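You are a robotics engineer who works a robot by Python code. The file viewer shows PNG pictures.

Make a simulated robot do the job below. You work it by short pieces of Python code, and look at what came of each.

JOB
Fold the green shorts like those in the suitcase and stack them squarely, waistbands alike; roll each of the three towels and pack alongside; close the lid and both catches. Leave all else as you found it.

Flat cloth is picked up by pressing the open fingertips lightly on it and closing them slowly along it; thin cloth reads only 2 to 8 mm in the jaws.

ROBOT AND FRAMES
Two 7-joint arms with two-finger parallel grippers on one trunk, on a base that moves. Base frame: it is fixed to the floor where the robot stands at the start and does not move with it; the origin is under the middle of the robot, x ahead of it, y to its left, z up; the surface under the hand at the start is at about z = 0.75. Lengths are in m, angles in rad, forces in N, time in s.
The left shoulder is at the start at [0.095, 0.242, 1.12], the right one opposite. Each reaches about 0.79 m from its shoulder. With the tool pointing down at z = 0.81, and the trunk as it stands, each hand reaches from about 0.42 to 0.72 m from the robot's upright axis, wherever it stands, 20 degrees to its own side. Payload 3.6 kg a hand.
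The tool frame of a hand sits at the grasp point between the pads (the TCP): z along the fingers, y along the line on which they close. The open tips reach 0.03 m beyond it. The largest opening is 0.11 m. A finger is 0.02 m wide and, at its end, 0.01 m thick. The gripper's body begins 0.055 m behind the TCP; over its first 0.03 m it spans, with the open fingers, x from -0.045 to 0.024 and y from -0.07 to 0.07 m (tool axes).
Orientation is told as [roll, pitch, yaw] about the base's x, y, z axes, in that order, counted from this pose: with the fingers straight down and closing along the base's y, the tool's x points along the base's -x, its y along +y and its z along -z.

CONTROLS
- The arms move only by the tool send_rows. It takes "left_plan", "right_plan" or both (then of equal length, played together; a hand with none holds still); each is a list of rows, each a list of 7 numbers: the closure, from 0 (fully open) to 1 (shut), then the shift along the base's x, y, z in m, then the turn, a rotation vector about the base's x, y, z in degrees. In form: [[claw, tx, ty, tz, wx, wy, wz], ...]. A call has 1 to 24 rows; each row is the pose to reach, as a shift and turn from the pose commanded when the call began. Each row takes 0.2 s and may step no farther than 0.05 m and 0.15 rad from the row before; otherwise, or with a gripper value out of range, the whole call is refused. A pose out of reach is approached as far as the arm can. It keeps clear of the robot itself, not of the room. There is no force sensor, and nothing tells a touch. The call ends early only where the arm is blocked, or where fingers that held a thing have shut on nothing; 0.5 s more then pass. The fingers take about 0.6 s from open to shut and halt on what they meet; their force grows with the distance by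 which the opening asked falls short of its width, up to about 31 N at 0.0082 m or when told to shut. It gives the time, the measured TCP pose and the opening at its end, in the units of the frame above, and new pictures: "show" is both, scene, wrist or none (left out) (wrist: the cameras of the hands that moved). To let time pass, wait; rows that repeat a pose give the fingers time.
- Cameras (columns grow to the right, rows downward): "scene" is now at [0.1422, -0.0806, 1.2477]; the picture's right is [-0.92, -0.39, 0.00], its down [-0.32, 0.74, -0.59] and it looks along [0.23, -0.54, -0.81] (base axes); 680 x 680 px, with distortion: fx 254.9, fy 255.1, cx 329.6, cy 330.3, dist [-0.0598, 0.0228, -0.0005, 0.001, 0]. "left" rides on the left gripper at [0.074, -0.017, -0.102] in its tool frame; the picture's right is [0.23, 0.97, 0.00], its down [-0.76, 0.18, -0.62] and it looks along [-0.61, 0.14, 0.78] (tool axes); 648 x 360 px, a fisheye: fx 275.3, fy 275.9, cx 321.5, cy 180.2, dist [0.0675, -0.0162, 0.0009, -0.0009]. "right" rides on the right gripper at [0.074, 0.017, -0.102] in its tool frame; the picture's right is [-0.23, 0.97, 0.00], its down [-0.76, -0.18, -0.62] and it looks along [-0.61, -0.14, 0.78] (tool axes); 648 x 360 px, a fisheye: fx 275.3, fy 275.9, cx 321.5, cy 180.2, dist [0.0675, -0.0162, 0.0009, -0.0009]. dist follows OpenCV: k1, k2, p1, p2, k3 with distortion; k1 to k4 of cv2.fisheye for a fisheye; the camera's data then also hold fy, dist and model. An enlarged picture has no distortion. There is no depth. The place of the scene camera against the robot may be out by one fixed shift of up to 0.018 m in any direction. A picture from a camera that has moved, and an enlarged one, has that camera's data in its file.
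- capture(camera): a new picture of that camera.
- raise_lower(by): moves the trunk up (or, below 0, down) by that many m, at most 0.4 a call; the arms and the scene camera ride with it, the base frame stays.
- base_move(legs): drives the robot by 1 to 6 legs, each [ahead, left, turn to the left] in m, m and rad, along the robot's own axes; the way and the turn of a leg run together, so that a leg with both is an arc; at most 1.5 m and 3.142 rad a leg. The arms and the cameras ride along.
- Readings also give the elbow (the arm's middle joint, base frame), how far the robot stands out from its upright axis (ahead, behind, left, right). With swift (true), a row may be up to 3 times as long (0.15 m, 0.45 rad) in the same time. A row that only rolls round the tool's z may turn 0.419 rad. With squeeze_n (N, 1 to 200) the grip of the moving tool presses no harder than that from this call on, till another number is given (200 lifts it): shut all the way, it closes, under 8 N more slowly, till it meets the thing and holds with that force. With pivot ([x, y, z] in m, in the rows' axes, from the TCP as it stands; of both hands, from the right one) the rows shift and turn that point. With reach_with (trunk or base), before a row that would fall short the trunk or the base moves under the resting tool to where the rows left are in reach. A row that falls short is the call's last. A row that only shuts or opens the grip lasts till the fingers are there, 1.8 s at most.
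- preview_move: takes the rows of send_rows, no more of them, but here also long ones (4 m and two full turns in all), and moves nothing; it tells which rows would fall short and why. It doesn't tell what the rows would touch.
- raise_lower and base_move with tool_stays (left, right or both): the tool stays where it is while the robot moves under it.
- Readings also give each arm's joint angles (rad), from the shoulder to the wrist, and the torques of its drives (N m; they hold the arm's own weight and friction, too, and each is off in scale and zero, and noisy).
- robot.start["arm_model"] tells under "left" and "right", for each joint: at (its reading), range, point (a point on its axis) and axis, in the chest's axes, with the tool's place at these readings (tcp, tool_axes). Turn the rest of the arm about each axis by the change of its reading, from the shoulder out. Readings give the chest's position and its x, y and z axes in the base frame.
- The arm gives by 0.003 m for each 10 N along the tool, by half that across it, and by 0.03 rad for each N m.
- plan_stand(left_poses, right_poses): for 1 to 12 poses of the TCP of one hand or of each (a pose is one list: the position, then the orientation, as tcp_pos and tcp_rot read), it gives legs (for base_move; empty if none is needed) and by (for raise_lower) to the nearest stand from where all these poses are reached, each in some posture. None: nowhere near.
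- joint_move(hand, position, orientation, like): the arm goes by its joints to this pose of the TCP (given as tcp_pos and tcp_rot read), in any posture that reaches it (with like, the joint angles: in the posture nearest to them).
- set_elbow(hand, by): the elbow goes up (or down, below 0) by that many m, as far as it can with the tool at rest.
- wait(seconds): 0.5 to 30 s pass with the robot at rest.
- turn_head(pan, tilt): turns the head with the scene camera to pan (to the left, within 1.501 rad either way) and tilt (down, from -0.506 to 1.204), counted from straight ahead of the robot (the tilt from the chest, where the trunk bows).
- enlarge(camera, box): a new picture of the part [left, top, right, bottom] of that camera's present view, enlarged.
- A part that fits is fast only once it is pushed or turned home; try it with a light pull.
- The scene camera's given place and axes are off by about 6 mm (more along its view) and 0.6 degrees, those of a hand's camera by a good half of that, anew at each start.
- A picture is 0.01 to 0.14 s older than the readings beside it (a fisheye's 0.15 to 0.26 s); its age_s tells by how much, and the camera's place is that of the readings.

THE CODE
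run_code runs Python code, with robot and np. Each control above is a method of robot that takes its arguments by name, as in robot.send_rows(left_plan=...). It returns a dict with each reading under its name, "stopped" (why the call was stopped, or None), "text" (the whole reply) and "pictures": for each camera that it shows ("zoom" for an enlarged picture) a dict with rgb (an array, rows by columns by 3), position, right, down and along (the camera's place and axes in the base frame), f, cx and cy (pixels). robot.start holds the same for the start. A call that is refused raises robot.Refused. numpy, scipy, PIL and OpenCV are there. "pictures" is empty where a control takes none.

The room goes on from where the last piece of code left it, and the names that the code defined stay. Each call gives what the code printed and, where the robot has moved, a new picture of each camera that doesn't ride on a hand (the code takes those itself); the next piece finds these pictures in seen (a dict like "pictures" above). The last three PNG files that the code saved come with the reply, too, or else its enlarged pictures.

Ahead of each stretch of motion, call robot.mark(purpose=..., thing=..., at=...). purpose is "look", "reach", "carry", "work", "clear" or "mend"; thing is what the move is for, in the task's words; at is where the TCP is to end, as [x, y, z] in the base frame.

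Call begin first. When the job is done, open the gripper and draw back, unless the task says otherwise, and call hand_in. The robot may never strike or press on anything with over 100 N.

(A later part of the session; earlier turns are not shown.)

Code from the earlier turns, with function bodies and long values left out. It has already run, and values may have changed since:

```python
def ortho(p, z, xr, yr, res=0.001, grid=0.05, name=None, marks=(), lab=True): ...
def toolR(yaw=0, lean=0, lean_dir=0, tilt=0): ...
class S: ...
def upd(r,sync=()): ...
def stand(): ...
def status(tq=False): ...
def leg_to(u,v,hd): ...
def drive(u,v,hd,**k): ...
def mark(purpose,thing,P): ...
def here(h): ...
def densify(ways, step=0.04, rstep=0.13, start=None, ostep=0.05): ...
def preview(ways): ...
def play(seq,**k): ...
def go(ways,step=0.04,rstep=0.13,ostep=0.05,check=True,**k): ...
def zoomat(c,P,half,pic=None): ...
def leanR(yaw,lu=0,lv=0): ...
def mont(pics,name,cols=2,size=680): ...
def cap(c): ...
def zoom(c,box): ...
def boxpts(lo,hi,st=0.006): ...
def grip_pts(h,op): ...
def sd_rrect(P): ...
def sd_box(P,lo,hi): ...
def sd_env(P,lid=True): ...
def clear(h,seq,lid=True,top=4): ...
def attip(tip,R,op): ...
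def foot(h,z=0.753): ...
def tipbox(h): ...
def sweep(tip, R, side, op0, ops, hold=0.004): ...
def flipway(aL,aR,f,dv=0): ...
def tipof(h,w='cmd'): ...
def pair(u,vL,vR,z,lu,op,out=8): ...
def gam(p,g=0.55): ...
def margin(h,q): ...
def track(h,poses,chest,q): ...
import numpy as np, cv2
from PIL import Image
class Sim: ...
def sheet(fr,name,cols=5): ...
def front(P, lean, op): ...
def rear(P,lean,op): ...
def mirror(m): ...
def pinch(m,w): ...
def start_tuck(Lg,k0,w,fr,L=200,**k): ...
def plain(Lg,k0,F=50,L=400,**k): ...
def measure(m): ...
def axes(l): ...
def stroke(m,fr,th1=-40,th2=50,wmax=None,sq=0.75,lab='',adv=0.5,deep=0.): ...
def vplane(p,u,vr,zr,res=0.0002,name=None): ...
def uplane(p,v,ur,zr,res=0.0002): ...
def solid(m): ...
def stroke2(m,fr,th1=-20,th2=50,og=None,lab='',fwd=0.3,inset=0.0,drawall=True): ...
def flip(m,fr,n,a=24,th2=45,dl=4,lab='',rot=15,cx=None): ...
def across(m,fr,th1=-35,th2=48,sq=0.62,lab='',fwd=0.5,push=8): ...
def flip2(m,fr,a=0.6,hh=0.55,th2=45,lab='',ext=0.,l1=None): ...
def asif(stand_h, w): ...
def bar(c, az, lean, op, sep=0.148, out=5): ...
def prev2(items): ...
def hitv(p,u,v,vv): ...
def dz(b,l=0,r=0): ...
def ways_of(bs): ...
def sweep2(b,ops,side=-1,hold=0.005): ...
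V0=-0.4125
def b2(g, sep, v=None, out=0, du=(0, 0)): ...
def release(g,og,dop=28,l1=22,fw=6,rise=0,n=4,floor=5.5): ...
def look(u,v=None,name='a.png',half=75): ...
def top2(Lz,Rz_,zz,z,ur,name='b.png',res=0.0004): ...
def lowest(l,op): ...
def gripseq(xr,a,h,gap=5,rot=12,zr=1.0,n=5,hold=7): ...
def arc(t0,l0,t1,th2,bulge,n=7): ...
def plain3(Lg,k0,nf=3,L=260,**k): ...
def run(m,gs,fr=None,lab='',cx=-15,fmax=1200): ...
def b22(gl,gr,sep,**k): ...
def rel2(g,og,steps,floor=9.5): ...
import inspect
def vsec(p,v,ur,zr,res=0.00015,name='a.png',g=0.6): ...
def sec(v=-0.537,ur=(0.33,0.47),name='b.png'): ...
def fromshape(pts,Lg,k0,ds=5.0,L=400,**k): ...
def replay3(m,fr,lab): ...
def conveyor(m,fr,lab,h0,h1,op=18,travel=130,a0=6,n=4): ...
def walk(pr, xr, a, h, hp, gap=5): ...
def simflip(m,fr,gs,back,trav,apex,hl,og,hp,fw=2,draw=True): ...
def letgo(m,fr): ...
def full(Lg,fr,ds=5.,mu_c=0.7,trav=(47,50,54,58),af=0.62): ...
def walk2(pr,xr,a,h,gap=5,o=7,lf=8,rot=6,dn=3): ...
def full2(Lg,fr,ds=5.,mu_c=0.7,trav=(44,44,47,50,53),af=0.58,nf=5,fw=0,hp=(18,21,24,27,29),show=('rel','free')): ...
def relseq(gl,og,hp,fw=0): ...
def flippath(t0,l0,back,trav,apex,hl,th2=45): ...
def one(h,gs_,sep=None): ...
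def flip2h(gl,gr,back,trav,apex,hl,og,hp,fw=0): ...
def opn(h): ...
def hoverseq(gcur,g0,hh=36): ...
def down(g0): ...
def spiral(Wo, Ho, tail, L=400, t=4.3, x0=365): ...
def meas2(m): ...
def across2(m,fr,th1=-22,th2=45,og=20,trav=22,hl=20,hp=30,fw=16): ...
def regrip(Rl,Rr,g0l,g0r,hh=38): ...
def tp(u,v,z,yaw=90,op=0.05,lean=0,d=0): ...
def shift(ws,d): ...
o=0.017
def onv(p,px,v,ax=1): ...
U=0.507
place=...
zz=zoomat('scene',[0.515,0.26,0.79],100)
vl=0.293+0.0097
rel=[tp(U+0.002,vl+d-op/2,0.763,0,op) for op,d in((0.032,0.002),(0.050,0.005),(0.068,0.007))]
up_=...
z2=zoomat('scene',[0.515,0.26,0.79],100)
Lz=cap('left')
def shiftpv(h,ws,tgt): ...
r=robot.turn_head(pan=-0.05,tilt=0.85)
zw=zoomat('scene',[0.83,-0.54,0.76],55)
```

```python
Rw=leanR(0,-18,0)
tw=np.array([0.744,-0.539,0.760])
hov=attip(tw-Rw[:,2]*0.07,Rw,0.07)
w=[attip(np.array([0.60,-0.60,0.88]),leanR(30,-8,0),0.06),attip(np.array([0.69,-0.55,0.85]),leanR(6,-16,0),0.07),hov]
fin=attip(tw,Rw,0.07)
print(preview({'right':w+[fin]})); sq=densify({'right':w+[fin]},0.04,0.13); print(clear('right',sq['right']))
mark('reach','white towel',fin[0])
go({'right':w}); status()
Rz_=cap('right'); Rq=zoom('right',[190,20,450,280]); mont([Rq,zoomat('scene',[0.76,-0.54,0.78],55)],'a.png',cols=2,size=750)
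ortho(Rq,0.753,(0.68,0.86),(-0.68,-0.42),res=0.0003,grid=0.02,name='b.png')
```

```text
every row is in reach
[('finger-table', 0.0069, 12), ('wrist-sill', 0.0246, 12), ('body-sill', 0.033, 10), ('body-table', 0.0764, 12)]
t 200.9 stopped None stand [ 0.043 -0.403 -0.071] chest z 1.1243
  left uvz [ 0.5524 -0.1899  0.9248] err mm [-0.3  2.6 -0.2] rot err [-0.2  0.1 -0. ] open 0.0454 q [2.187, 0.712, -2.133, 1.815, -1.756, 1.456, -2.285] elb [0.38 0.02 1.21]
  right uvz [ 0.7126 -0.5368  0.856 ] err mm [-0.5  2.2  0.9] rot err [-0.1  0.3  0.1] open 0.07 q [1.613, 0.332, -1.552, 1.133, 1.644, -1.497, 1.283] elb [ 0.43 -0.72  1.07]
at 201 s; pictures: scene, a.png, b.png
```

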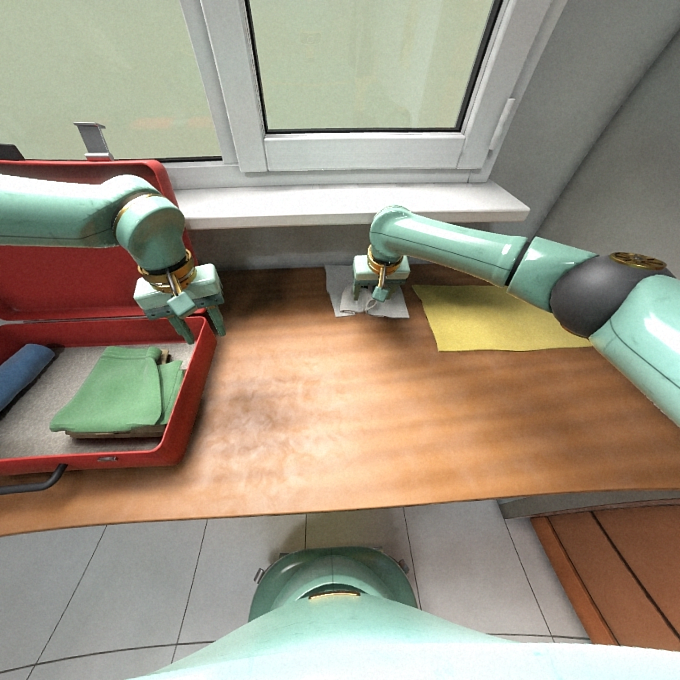

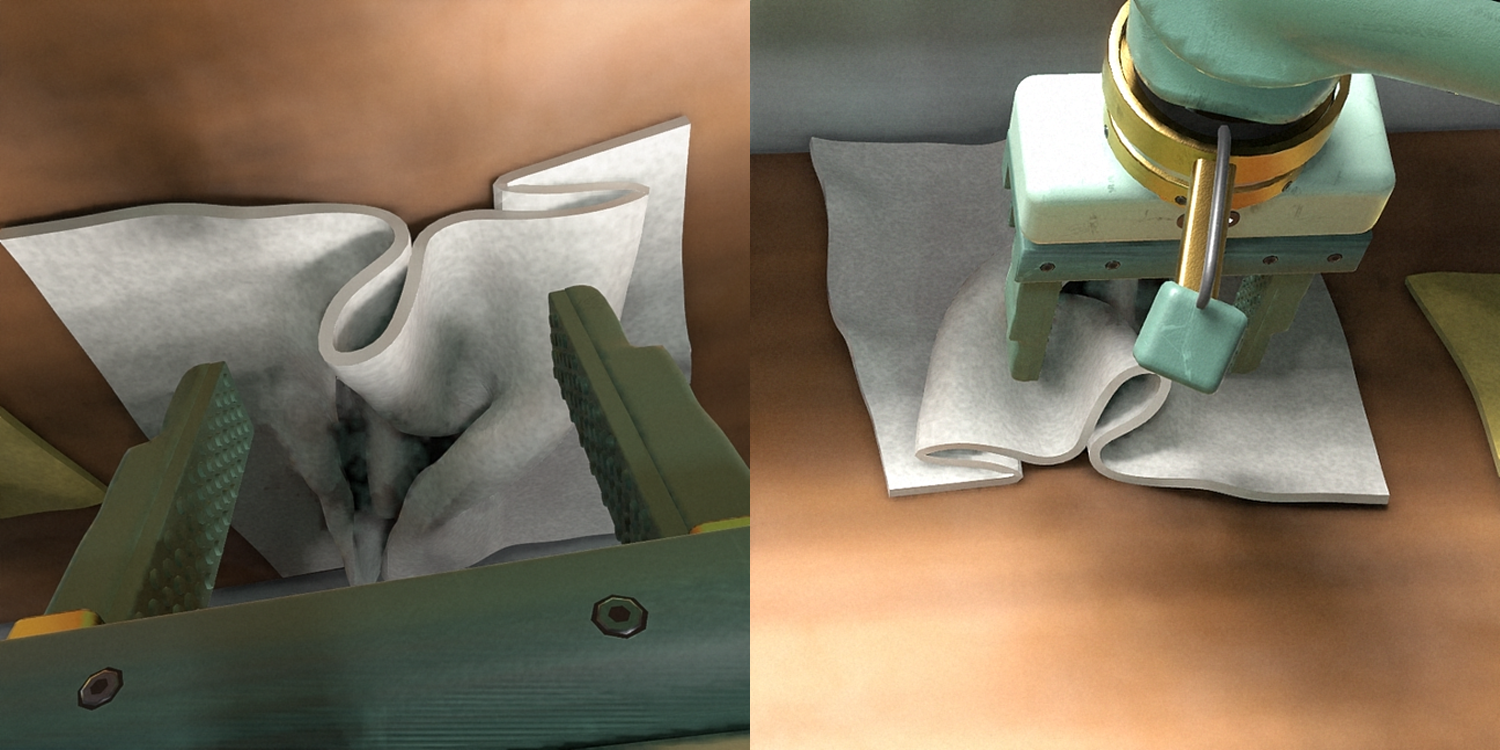

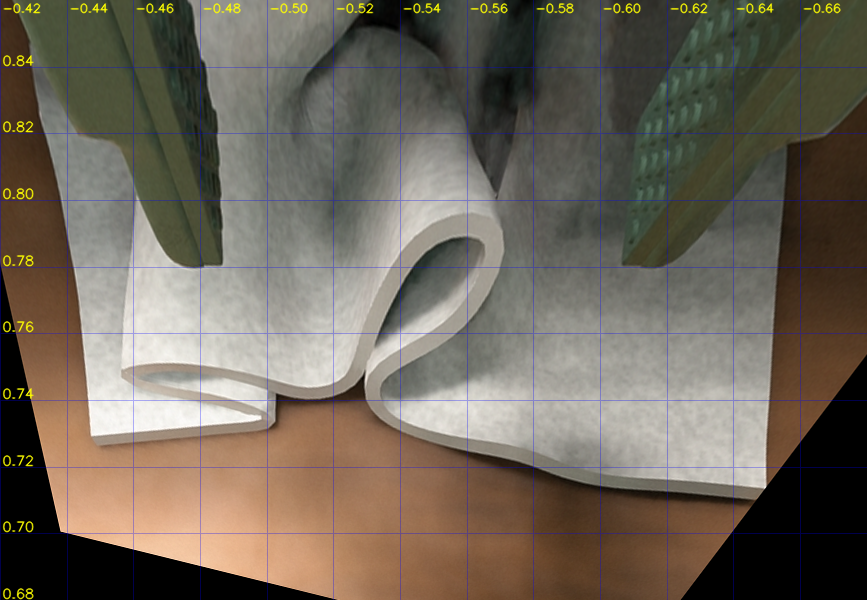

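```python
Rw=leanR(0,-22,0); tw=np.array([0.760,-0.538,0.764])
seq=[attip(tw-Rw[:,2]*0.035,leanR(0,-20,0),0.068),attip(tw,Rw,0.066)]+[attip(tw+[0,0.003*k,0],Rw,o) for k,o in enumerate((0.045,0.026,0.0,0.0))]
print(preview({'right':seq}),clear('right',seq))
play({'right':seq}); status()
Rq=zoom('right',[190,20,450,280]); mont([Rq,zoomat('scene',[0.76,-0.54,0.78],55)],'a.png',cols=2,size=750)
```

```text
every row is in reach [('finger-table', 0.0103, 1), ('wrist-sill', 0.0235, 1), ('body-sill', 0.0475, 0), ('body-table', 0.0775, 1)]
t 203.6 stopped None stand [ 0.043 -0.403 -0.071] chest z 1.1243
  left uvz [ 0.5523 -0.1897  0.9247] err mm [-0.3  2.8 -0.3] rot err [-0.2  0.1 -0. ] open 0.0454 q [2.187, 0.712, -2.133, 1.815, -1.756, 1.456, -2.285] elb [0.38 0.02 1.21]
  right uvz [ 0.748  -0.5262  0.7925] err mm [-0.7  2.8  0.7] rot err [-0.1  0.1 -0. ] open 0.0074 q [1.497, 0.166, -1.538, 0.796, 1.468, -1.257, 1.08] elb [ 0.43 -0.67  1.03]
at 204 s; pictures: scene, a.png
```

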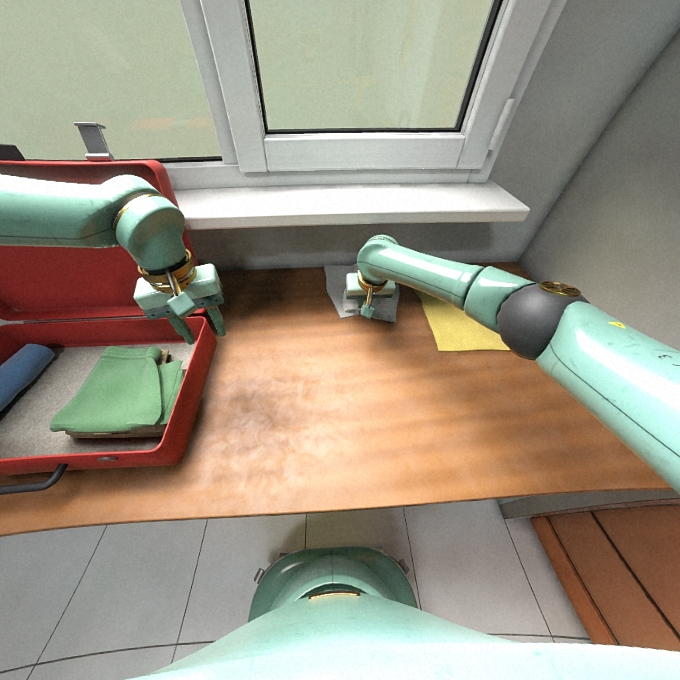

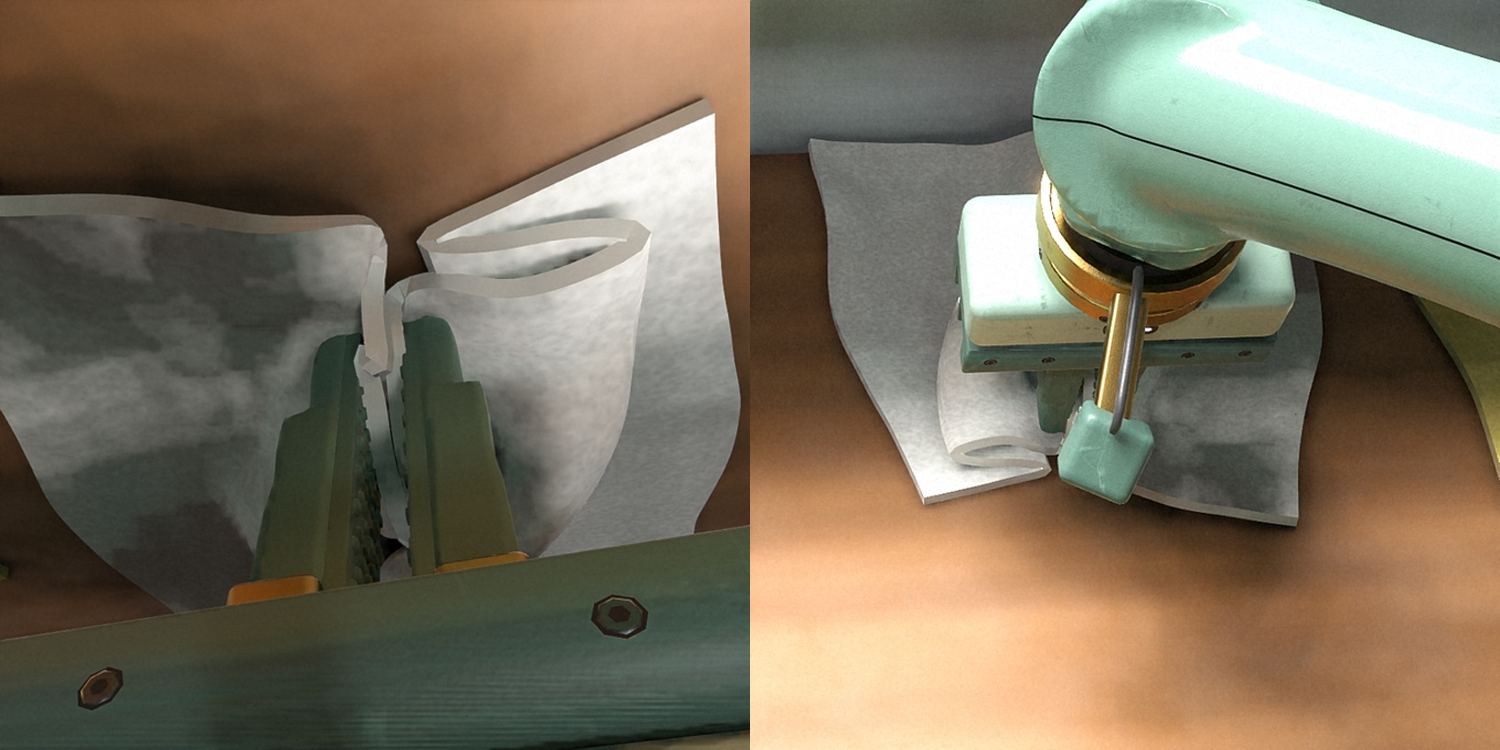

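```python
w=[attip(np.array([0.68,-0.525,0.765]),leanR(0,-20,0),0),attip(np.array([0.55,-0.505,0.764]),leanR(0,-10,0),0),attip(np.array([0.43,-0.495,0.763]),leanR(0,0,0),0)]
print(preview({'right':w}))
mark('carry','white towel',w[-1][0])
go({'right':w},step=0.035); status()
zw=zoomat('scene',[0.52,-0.51,0.76],90); Rq=cap('right'); Image.fromarray(Rq['rgb']).resize((1296,720)).save('c.png'); Image.fromarray(zw['rgb']).resize((900,900)).save('a.png')
ortho(zw,0.753,(0.34,0.72),(-0.70,-0.33),res=0.0005,grid=0.02,name='b.png')
```

```text
every row is in reach
t 206.2 stopped None stand [ 0.043 -0.403 -0.071] chest z 1.125
  left uvz [ 0.5524 -0.1896  0.9246] err mm [-0.3  2.9 -0.4] rot err [-0.2  0.1 -0. ] open 0.0454 q [2.185, 0.712, -2.133, 1.815, -1.756, 1.454, -2.285] elb [0.38 0.02 1.21]
  right uvz [ 0.4293 -0.4925  0.7944] err mm [-0.7  2.5  1.4] rot err [-0.2 -0.1 -0. ] open 0.0074 q [1.553, 0.503, -1.796, 2.059, 1.728, -1.653, 2.105] elb [ 0.41 -0.77  1.05]
at 206 s; pictures: scene, c.png, a.png, b.png
```

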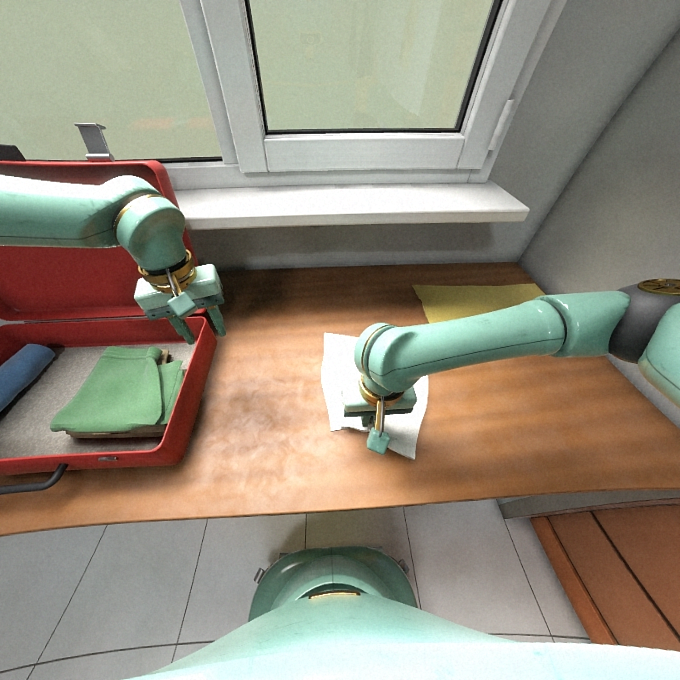

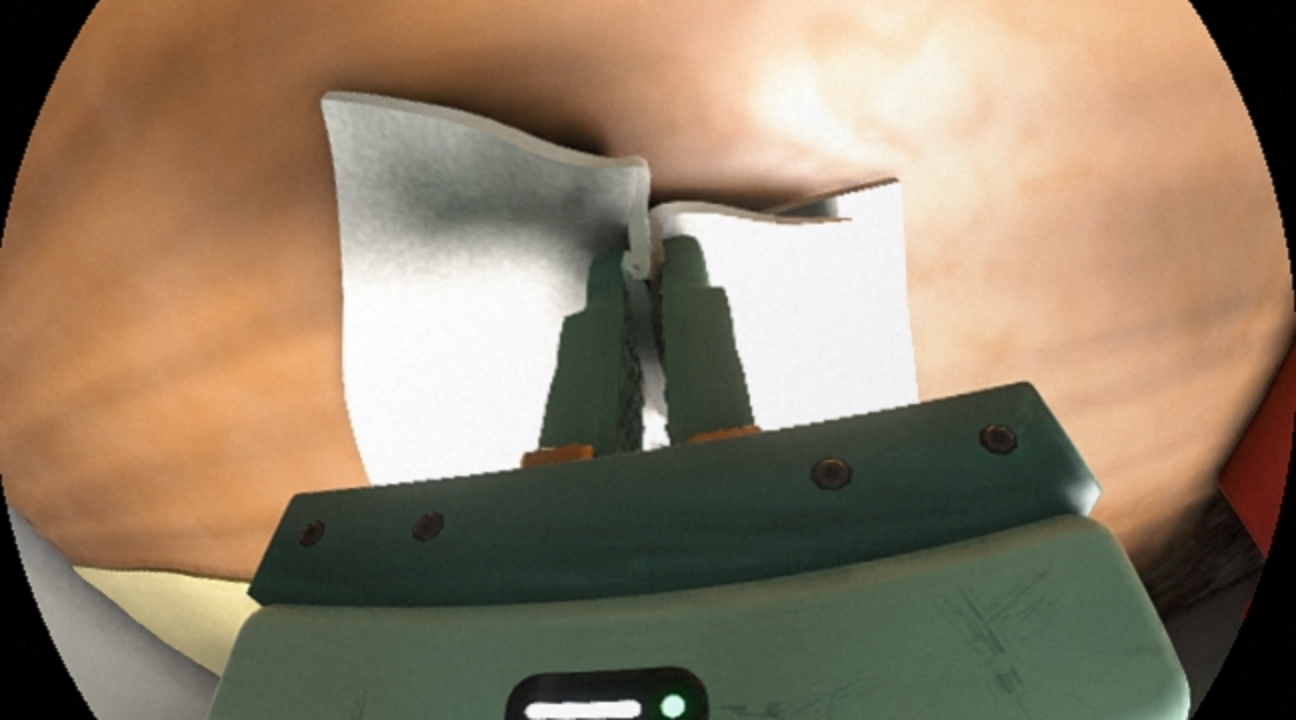

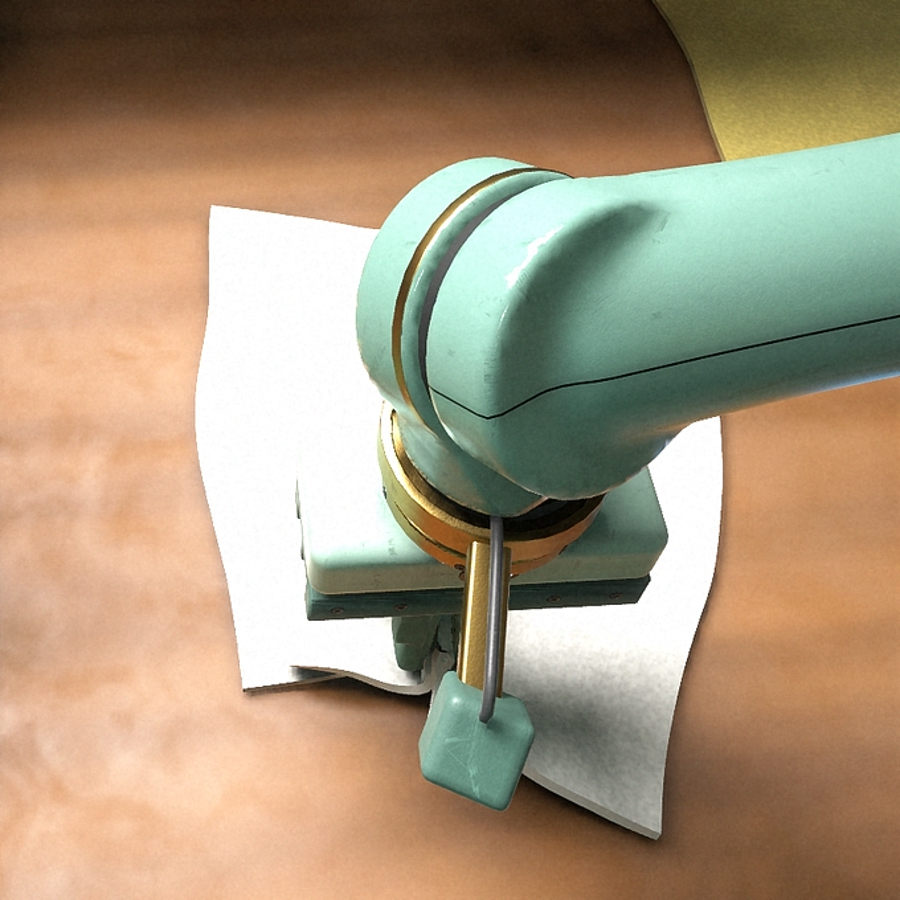

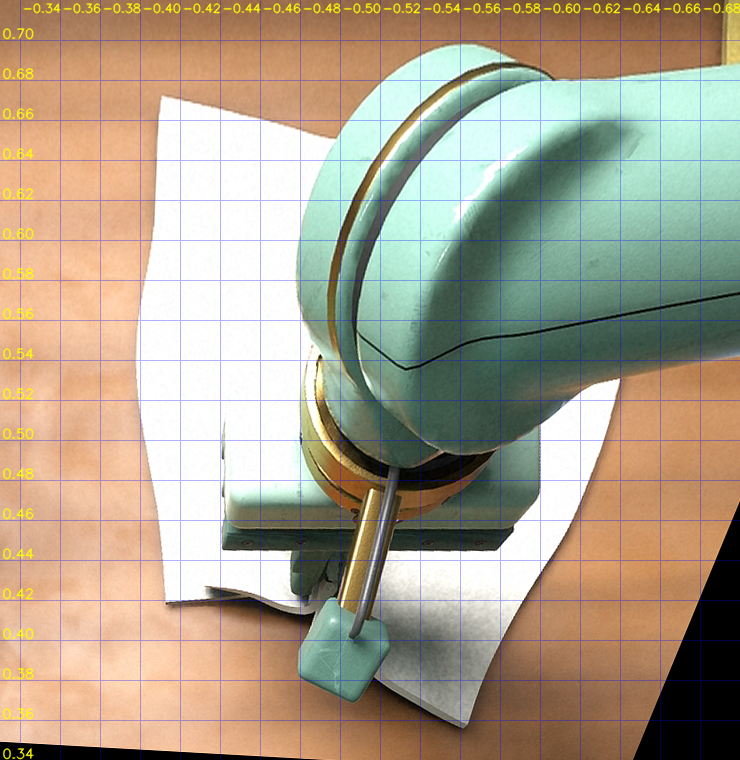

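```python
R0_=leanR(0,0,0)
w=[attip(np.array([0.418,-0.505,0.775]),R0_,0),attip(np.array([0.405,-0.53,0.782]),R0_,0),attip(np.array([0.398,-0.555,0.775]),R0_,0),attip(np.array([0.396,-0.566,0.766]),R0_,0)]
print(preview({'right':w}))
mark('work','white towel',w[-1][0])
play({'right':w}); status()
zw=zoomat('scene',[0.52,-0.51,0.76],90); Rq=cap('right'); Image.fromarray(Rq['rgb']).resize((1296,720)).save('c.png'); Image.fromarray(zw['rgb']).resize((900,900)).save('a.png')
ortho(zw,0.753,(0.32,0.70),(-0.70,-0.33),res=0.0005,grid=0.02,name='b.png')
```

```text
every row is in reach
t 207.6 stopped None stand [ 0.043 -0.403 -0.071] chest z 1.125
  left uvz [ 0.5523 -0.1897  0.9248] err mm [-0.3  2.8 -0.2] rot err [-0.2  0.1 -0. ] open 0.0454 q [2.185, 0.712, -2.133, 1.815, -1.756, 1.454, -2.285] elb [0.38 0.02 1.21]
  right uvz [ 0.3953 -0.5638  0.7968] err mm [-0.7  2.2  0.8] rot err [-0.1  0.1  0.1] open 0.0074 q [1.548, 0.763, -1.834, 2.278, 1.651, -1.639, 2.066] elb [ 0.37 -0.84  1.06]
at 208 s; pictures: scene, c.png, a.png, b.png
```

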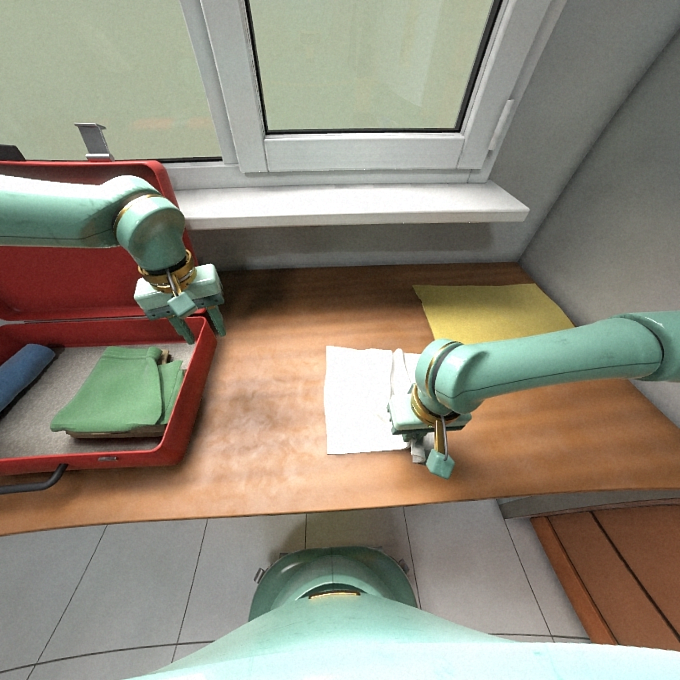

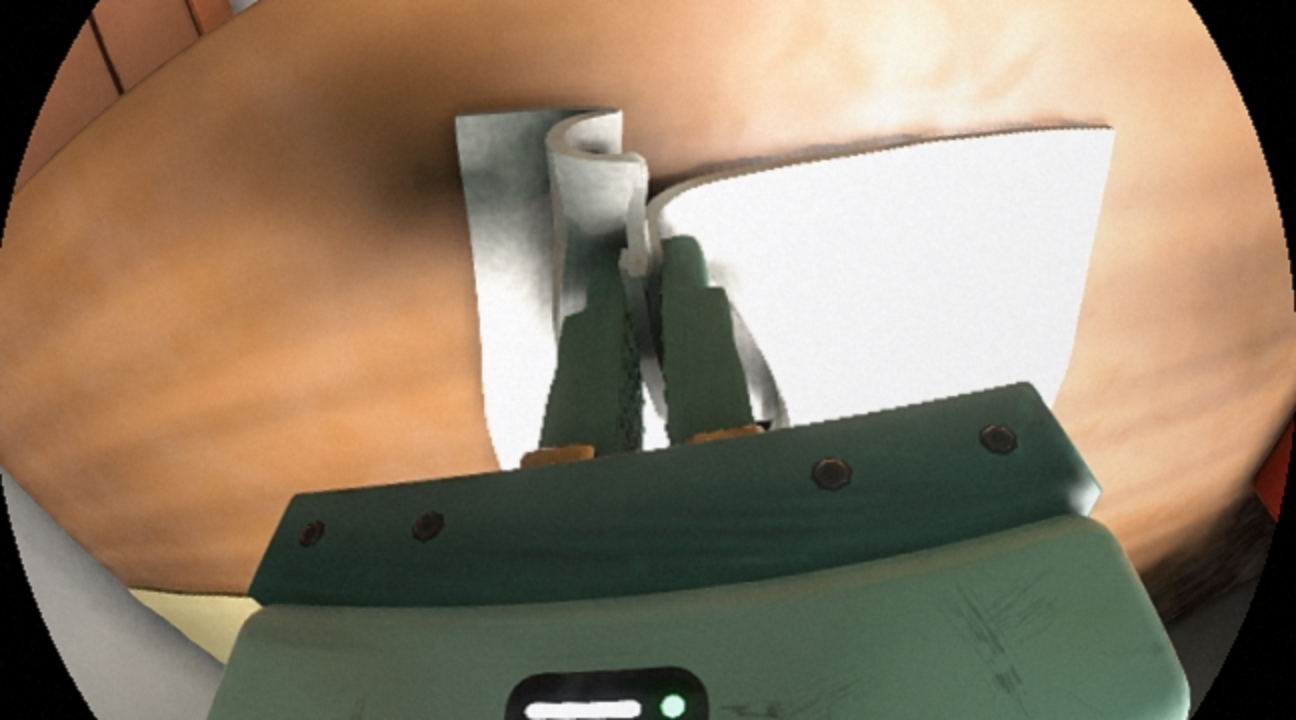

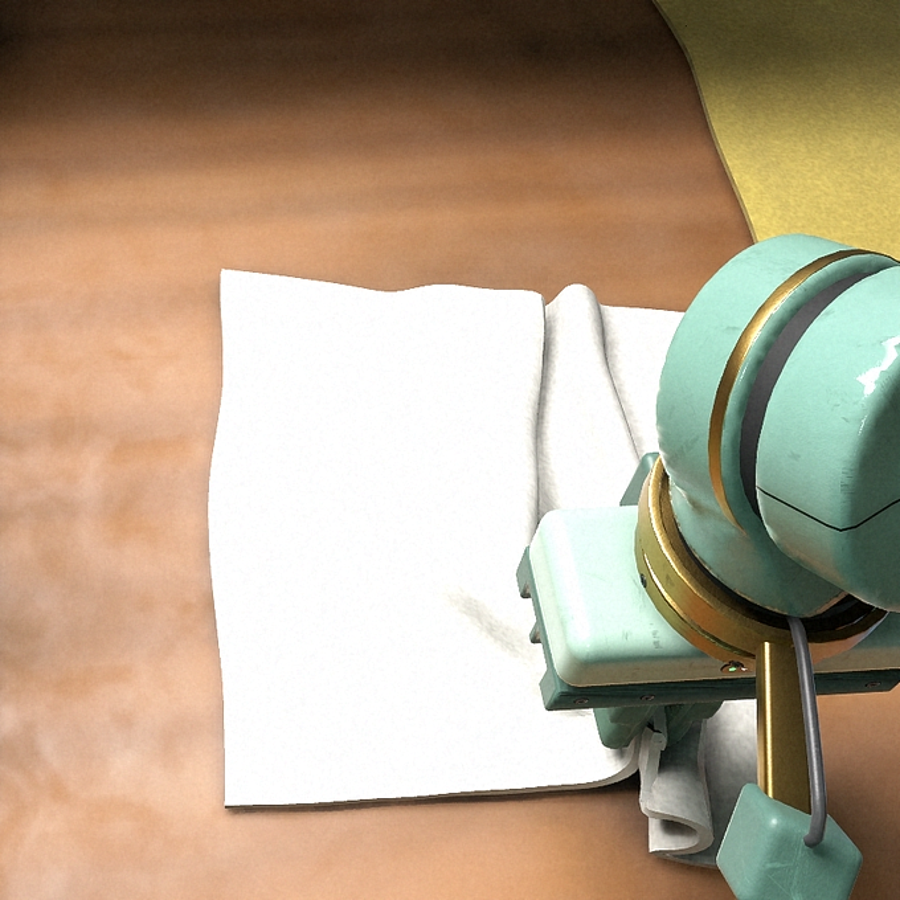

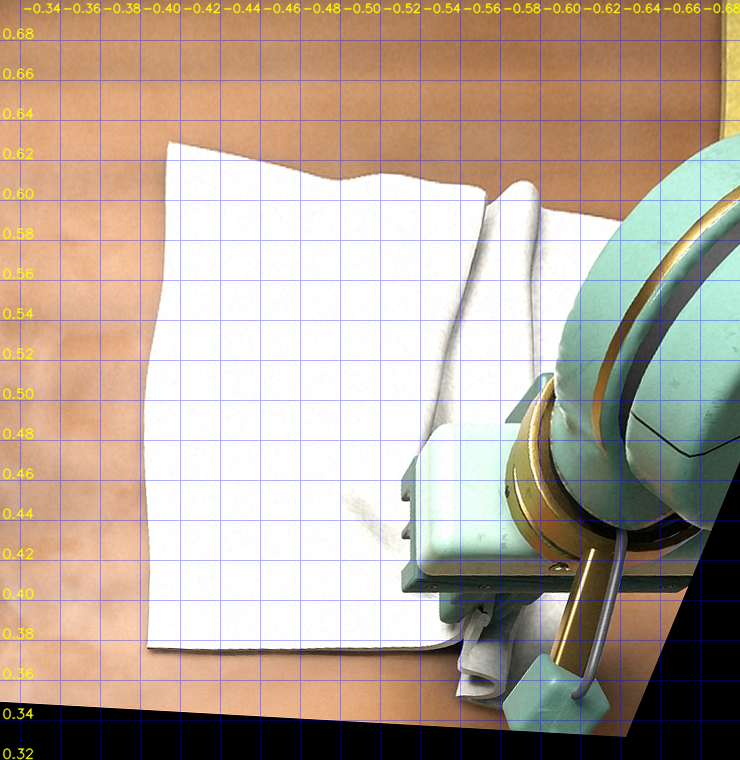

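```python
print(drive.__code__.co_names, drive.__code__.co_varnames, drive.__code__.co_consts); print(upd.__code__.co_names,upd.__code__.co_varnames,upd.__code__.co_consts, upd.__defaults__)
SP=0.205
cW=np.array([0.5025,-0.4225,0.7495]); azW=-92.3
bp=bar(cW,azW,-3,0.036,sep=SP,out=0); bh=bar(cW+[0,0.002,0.04],azW,-3,0.038,sep=SP,out=0)
wr=[attip(np.array([0.396,-0.566,0.768]),R0_,0.04),attip(np.array([0.397,-0.56,0.815]),R0_,0.042),attip(np.array([0.40,-0.48,0.825]),R0_,0.04),bh[1]]
pl0=S.cmd['left']; 
wl=[attip(np.array([0.565,-0.23,0.89]),toolR(13,0,0),0.043),attip(np.array([0.585,-0.30,0.875]),toolR(8,0,0),0.04),attip(np.array([0.60,-0.38,0.84]),toolR(2,0,0),0.038),bh[0]]
print(preview({'left':wl+[bp[0]],'right':wr+[bp[1]]}))
lift=[bar([0.50,-0.435,0.85],-88,-10,0,sep=SP,out=0),bar([0.53,-0.45,1.0],-65,-25,0,sep=SP,out=0),bar([0.60,-0.435,1.12],-30,-40,0,sep=SP,out=0),bar([0.68,-0.4125,1.175],0,-50,0,sep=SP,out=0)]
print(preview(ways_of([bh,bp]+lift)))
```

```text
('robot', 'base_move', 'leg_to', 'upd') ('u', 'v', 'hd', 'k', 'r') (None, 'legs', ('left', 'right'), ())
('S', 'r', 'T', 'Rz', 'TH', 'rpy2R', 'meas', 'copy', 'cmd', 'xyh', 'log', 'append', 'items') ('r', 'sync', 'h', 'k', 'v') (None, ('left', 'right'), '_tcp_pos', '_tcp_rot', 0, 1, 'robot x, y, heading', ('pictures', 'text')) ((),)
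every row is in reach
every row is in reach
at 208 s; pictures: scene
```

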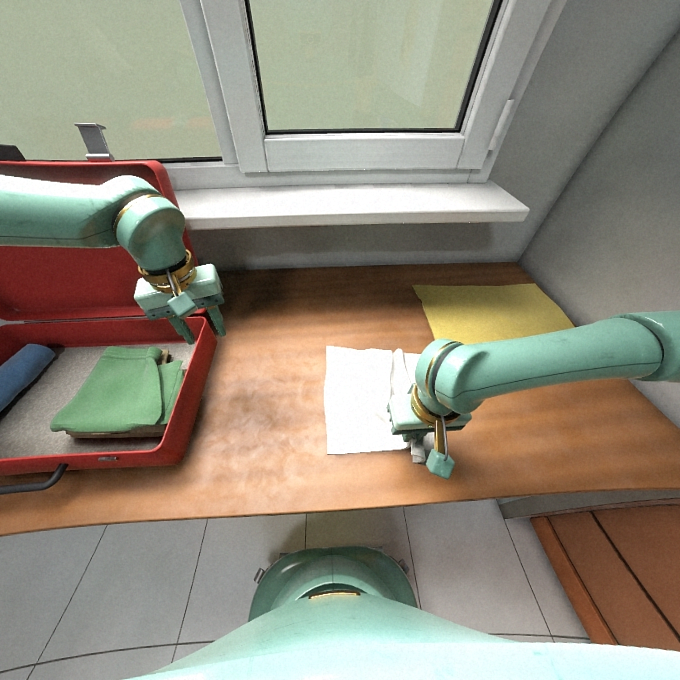

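```python
def fixcmd(ax=(0,1)):
    for h in('left','right'):
        d=S.meas[h][0]-S.cmd[h][0]+np.array([0.0005,0,0]); P=S.cmd[h][0].copy()
        for a in ax: P[a]+=d[a]
        S.cmd[h]=(P,)+tuple(S.cmd[h][1:])
fixcmd((1,))
for h,i in(('left',0),('right',1)): print(clear(h,[b[i] for b in [bh]+lift]))
mark('reach','white towel',bp[1][0])
go({'left':wl,'right':wr},step=0.04); status()
def cornerpics(ur=(0.34,0.66),vr=(-0.47,-0.37),z=0.753,name='b.png'):
    ims=[]
    for c in('left','right'):
        p=zoom(c,[160,0,490,330]); ortho(p,z,ur,vr,res=0.0004,grid=0.01,name='tmp.jpg'); ims.append(np.array(Image.open('tmp.jpg')))
    Image.fromarray(np.hstack(ims)).save(name)
cornerpics()
```

```text
[('finger-table', 0.038, 0), ('wrist-sill', 0.0904, 0), ('body-sill', 0.1007, 1), ('body-table', 0.1125, 0)]
[('finger-table', 0.038, 0), ('body-table', 0.1125, 0), ('finger-sill', 0.1589, 4), ('cam-table', 0.1623, 0)]
t 210.6 stopped None stand [ 0.043 -0.403 -0.071] chest z 1.1237
  left uvz [ 0.6044 -0.4234  0.8194] err mm [-0.6 -0.3 -0.1] rot err [-0.2  0.   0.1] open 0.0392 q [1.796, 0.0, -2.011, 1.107, -1.698, 1.344, -2.508] elb [ 0.45 -0.19  1.11]
  right uvz [ 0.4008 -0.4155  0.8203] err mm [ 0.7 -0.7  0.8] rot err [-0.1  0.1 -0. ] open 0.0383 q [1.658, 0.206, -1.822, 1.99, 1.881, -1.709, 2.375] elb [ 0.44 -0.68  1.07]
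at 211 s; pictures: scene, b.png
```

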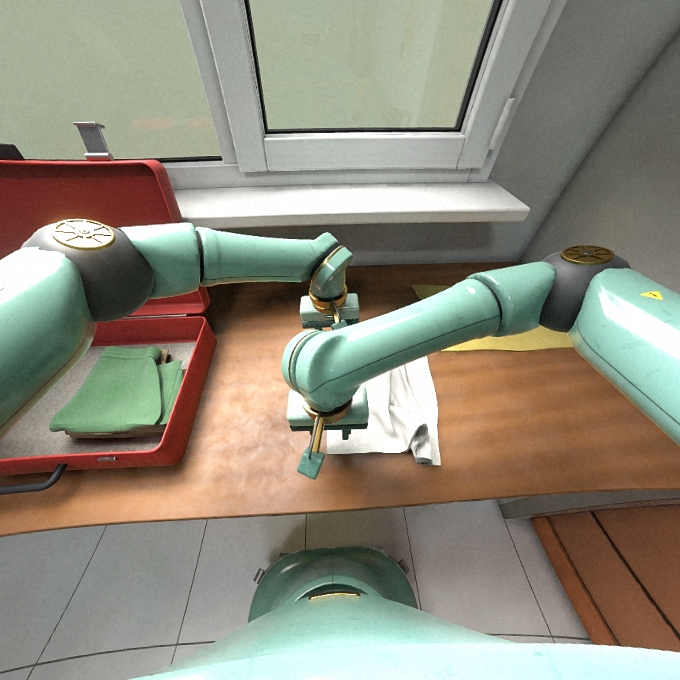

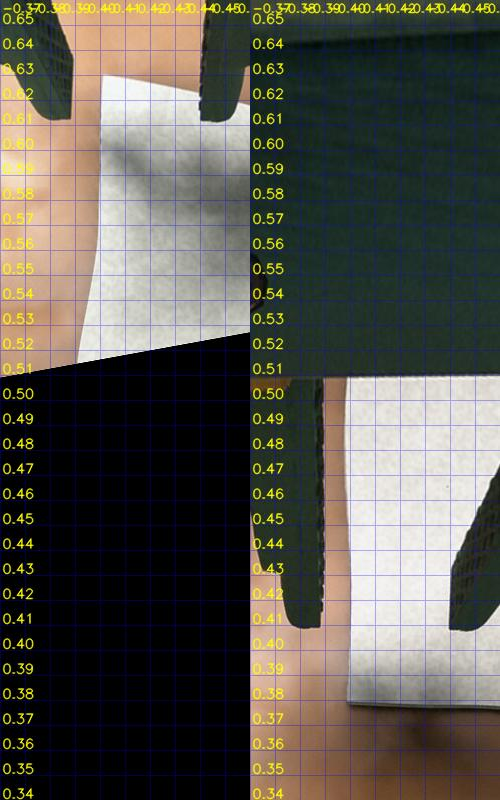

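```python
cW=np.array([0.504,-0.424,0.7495]); azW=-90
bp=dz(bar(cW,azW,-3,0.036,sep=SP,out=0),-0.0015,-0.0003); bm=bar(cW+[0,0.001,0.014],azW,-3,0.036,sep=SP,out=0)
play(ways_of([bm,bp])); status()
sw=sweep2(bp,[0.030,0.024,0.018,0.013,0,0]); play(sw); status()
Lz=zoom('left',[190,10,450,270]); Rz_=zoom('right',[190,10,450,270]); mont([Lz,Rz_],'a.png',cols=2,size=600)
```

```text
t 211.4 stopped None stand [ 0.043 -0.403 -0.071] chest z 1.1241
  left uvz [ 0.6057 -0.4226  0.7809] err mm [-0.8 -0.2  2.9] rot err [-0.3 -0.2 -0.2] open 0.0364 q [1.709, -0.028, -2.03, 1.025, -1.716, 1.288, -2.484] elb [ 0.45 -0.2   1.08]
  right uvz [ 0.4022 -0.4228  0.7821] err mm [ 0.7 -0.4  2.9] rot err [-0.3  0.1 -0.2] open 0.0355 q [1.569, 0.223, -1.862, 1.948, 1.766, -1.674, 2.295] elb [ 0.44 -0.69  1.05]
t 213.1 stopped None stand [ 0.043 -0.403 -0.071] chest z 1.1237
  left uvz [ 0.6062 -0.4379  0.7815] err mm [-0.3 -0.   2.7] rot err [-0.2 -0.2  0.1] open 0.0061 q [1.702, -0.077, -2.026, 0.967, -1.709, 1.306, -2.492] elb [ 0.44 -0.21  1.08]
  right uvz [ 0.4015 -0.4372  0.7828] err mm [-0.   0.7  2.8] rot err [ 0.1 -0.1  0.2] open 0.0045 q [1.574, 0.274, -1.868, 1.995, 1.745, -1.665, 2.285] elb [ 0.43 -0.71  1.05]
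at 213 s; pictures: scene, a.png
```

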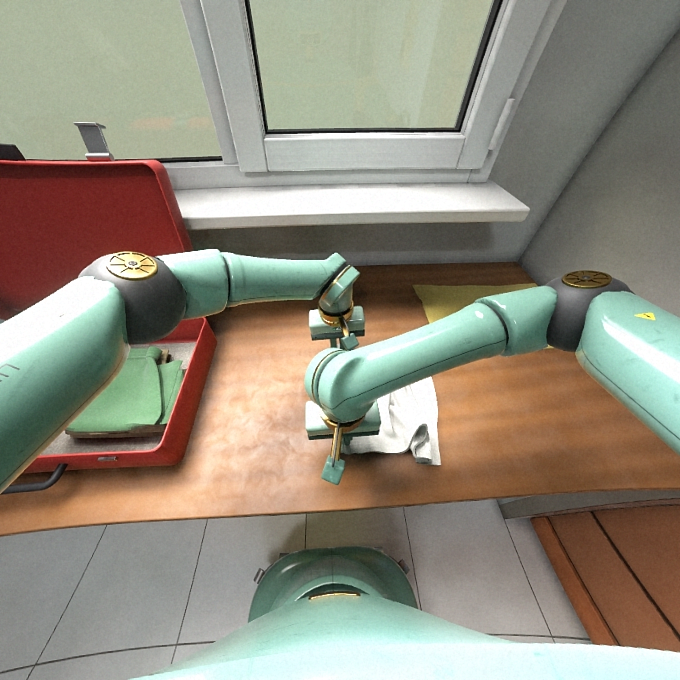

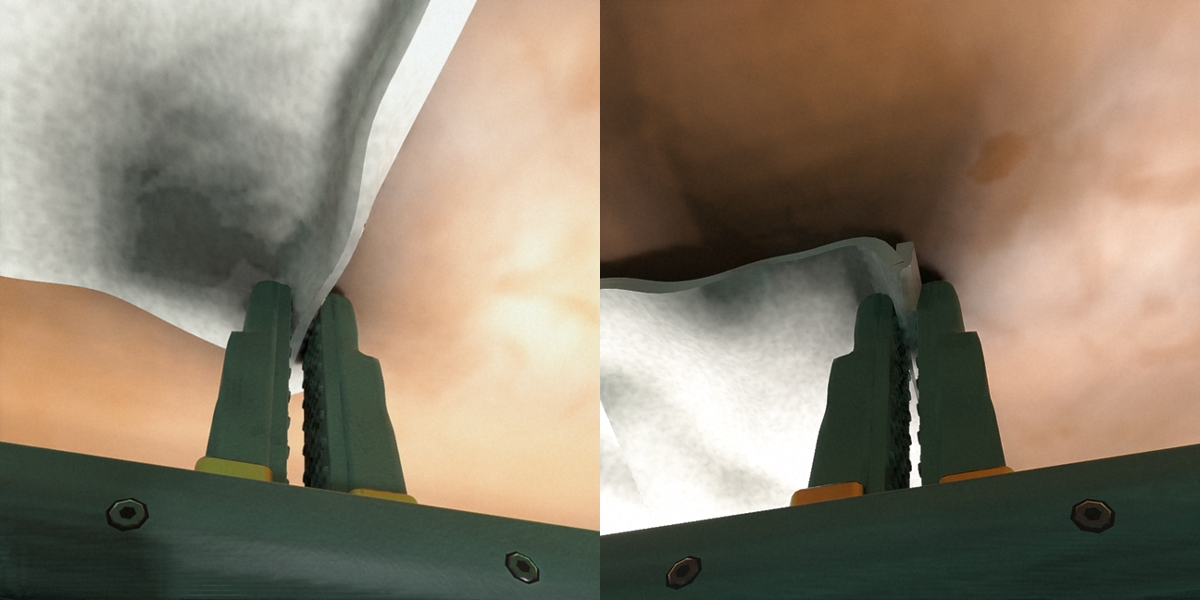

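```python
lift=[bar([0.504,-0.445,0.79],-90,-5,0,sep=SP,out=0),bar([0.506,-0.455,0.87],-86,-12,0,sep=SP,out=0),bar([0.535,-0.46,1.0],-65,-25,0,sep=SP,out=0),bar([0.60,-0.44,1.12],-30,-40,0,sep=SP,out=0),bar([0.68,-0.4125,1.175],0,-50,0,sep=SP,out=0)]
mark('carry','white towel',bar([0.338,V0,0.768],0,-18,0,sep=SP,out=0)[1][0])
go(ways_of(lift),step=0.04); status()
zw=zoomat('scene',[0.68,-0.41,0.97],150); Image.fromarray(zw['rgb']).resize((900,900)).save('a.png')
```

```text
t 218.5 stopped None stand [ 0.043 -0.403 -0.071] chest z 1.1244
  left uvz [ 0.6563 -0.3113  1.1945] err mm [-0.7 -1.3  0.2] rot err [ 0.2 -0.1 -0.1] open 0.0041 q [2.477, 0.431, -1.855, 1.665, -2.204, 1.47, -0.703] elb [ 0.37 -0.06  1.3 ]
  right uvz [ 0.6559 -0.5144  1.1961] err mm [-1.1  0.6  1.8] rot err [ 0.1 -0.1 -0.1] open 0.0043 q [1.82, 0.363, -0.958, 1.679, 1.639, -2.285, 0.229] elb [ 0.43 -0.74  1.15]
at 219 s; pictures: scene, a.png
```

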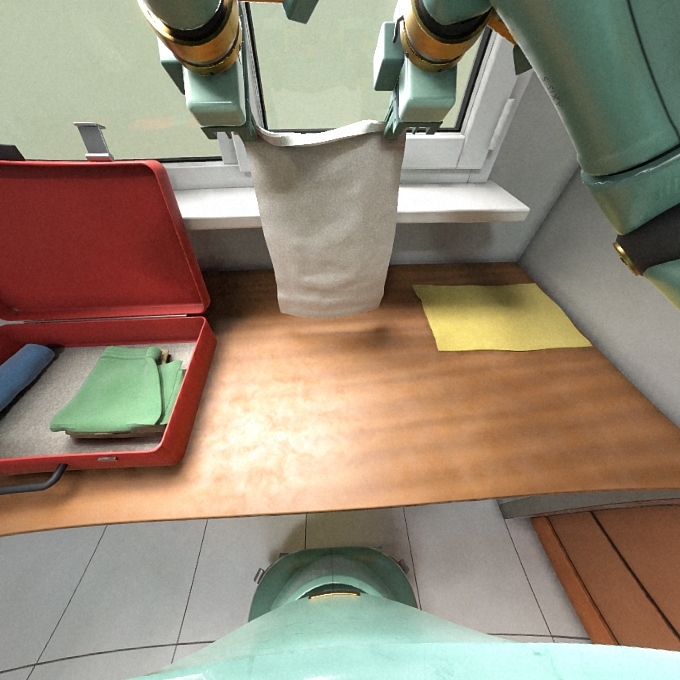

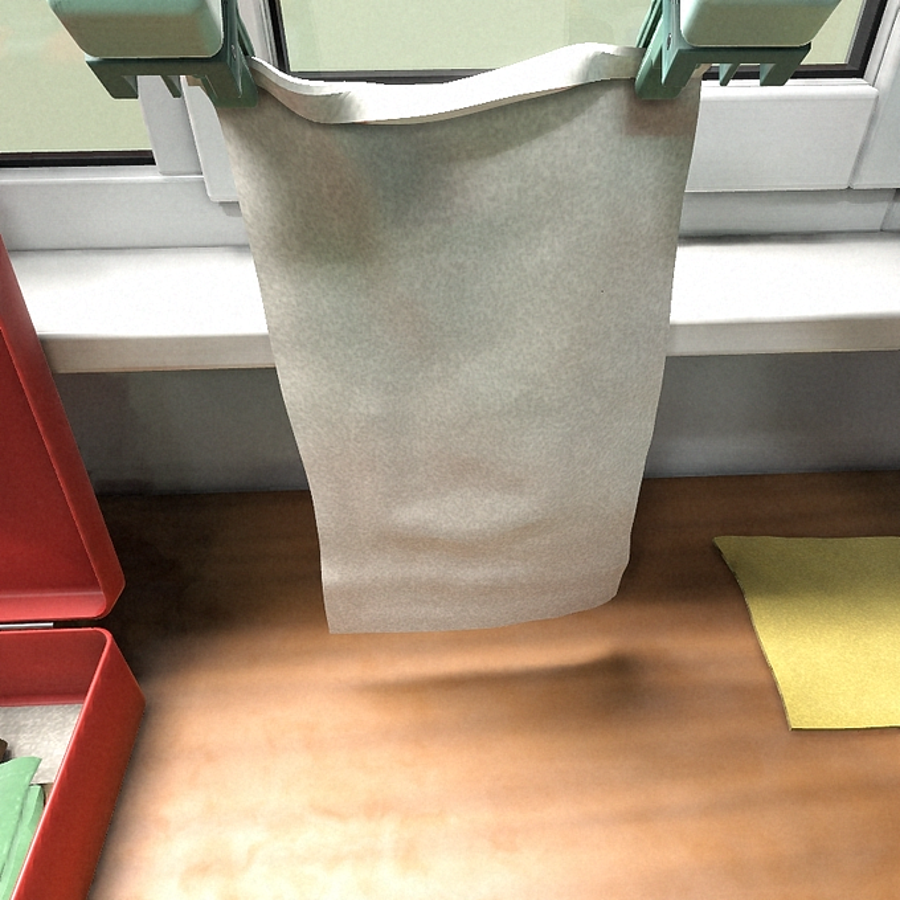

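```python
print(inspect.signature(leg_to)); lg=leg_to(-0.078,-0.413,0); print(lg)
r=robot.base_move(legs=[list(lg)] if np.ndim(lg)==1 else lg,tool_stays='both'); upd(r,sync=('left','right')); print(r['stopped']); status()
zw=zoomat('scene',[0.68,-0.41,0.80],70); Image.fromarray(zw['rgb']).resize((900,900)).save('a.png')
```

```text
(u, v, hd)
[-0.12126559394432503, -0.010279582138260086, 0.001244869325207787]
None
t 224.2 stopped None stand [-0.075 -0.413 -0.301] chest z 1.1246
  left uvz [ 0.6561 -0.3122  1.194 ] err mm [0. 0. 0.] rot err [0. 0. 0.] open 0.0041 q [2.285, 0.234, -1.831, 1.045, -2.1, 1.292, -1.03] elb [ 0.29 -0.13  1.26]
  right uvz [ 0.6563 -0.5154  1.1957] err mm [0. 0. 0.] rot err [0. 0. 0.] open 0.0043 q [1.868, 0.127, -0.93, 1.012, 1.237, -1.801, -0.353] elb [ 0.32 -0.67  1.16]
at 225 s; pictures: scene, a.png
```

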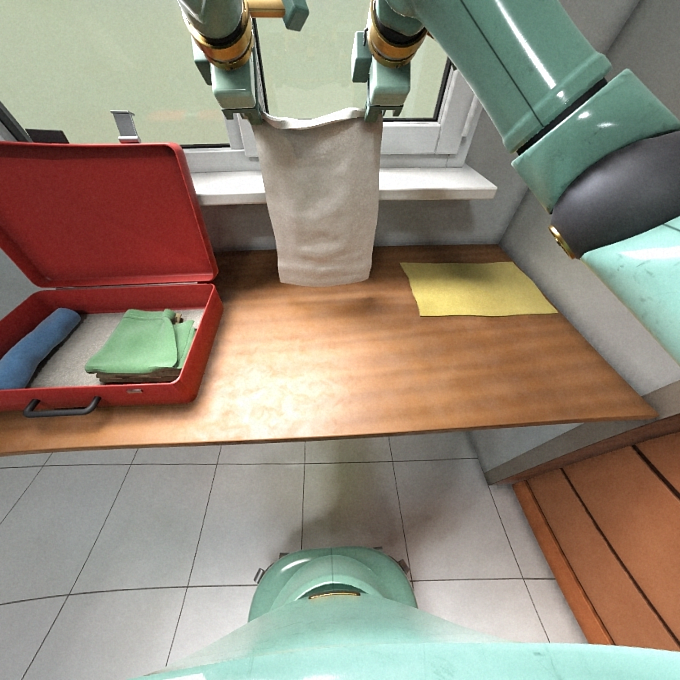

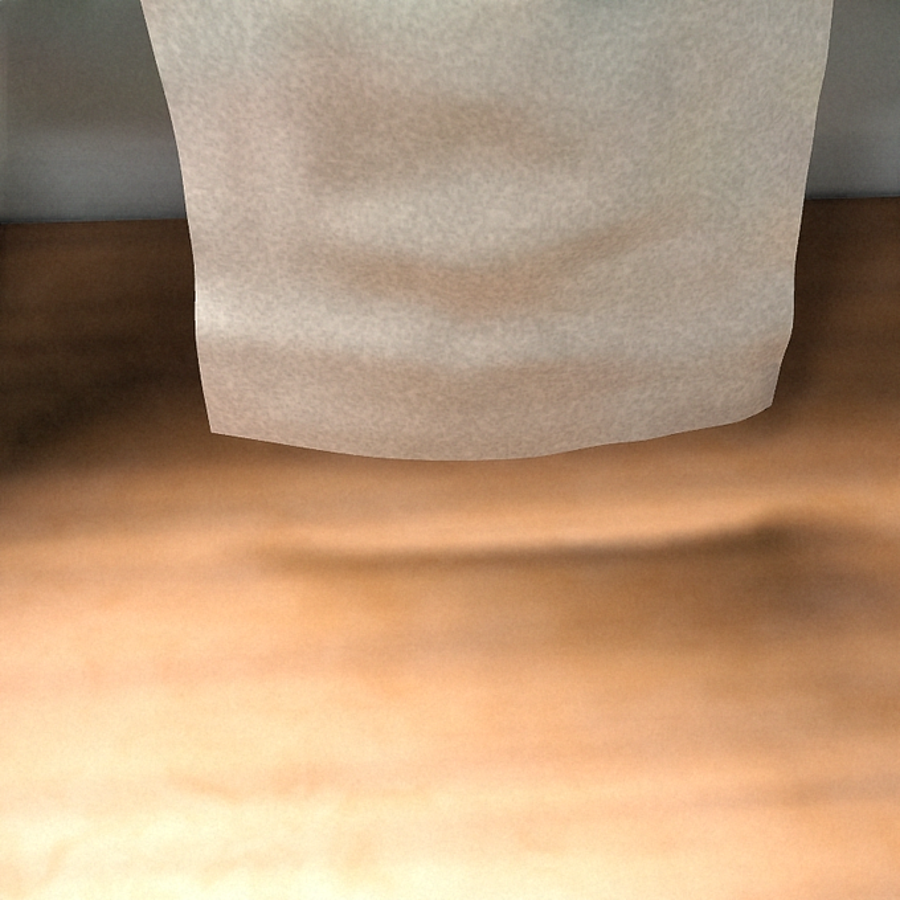

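```python
lay=[(0.698,1.15,-51),(0.70,1.135,-51),(0.692,1.115,-51),(0.666,1.095,-50),(0.55,0.985,-42),(0.43,0.865,-28),(0.36,0.79,-18),(0.338,0.768,-10)]
LW=ways_of([bar([u,V0,z],0,l,0,sep=SP,out=0) for u,z,l in lay]); print(preview(LW))
go(LW,step=0.035); status()
Lz,Rz_,zz=look(0.50,half=110); ortho(zz,0.753,(0.28,0.75),(-0.58,-0.24),res=0.0005,grid=0.02,name='b.png')
```

```text
every row is in reach
t 229.0 stopped None stand [-0.075 -0.413 -0.301] chest z 1.1247
  left uvz [ 0.3324 -0.3098  0.7974] err mm [-0.3  0.2 -0.1] rot err [-0.1 -0.1  0.1] open 0.0041 q [1.817, 0.485, -2.1, 2.129, -2.41, 1.361, -0.175] elb [ 0.3  -0.05  1.12]
  right uvz [ 0.3321 -0.5145  0.798 ] err mm [-0.7  0.5  0.5] rot err [-0.  -0.2 -0. ] open 0.0043 q [1.096, 0.543, -1.309, 2.115, 1.573, -2.143, 0.579] elb [ 0.24 -0.79  0.95]
at 229 s; pictures: scene, a.png, b.png
```

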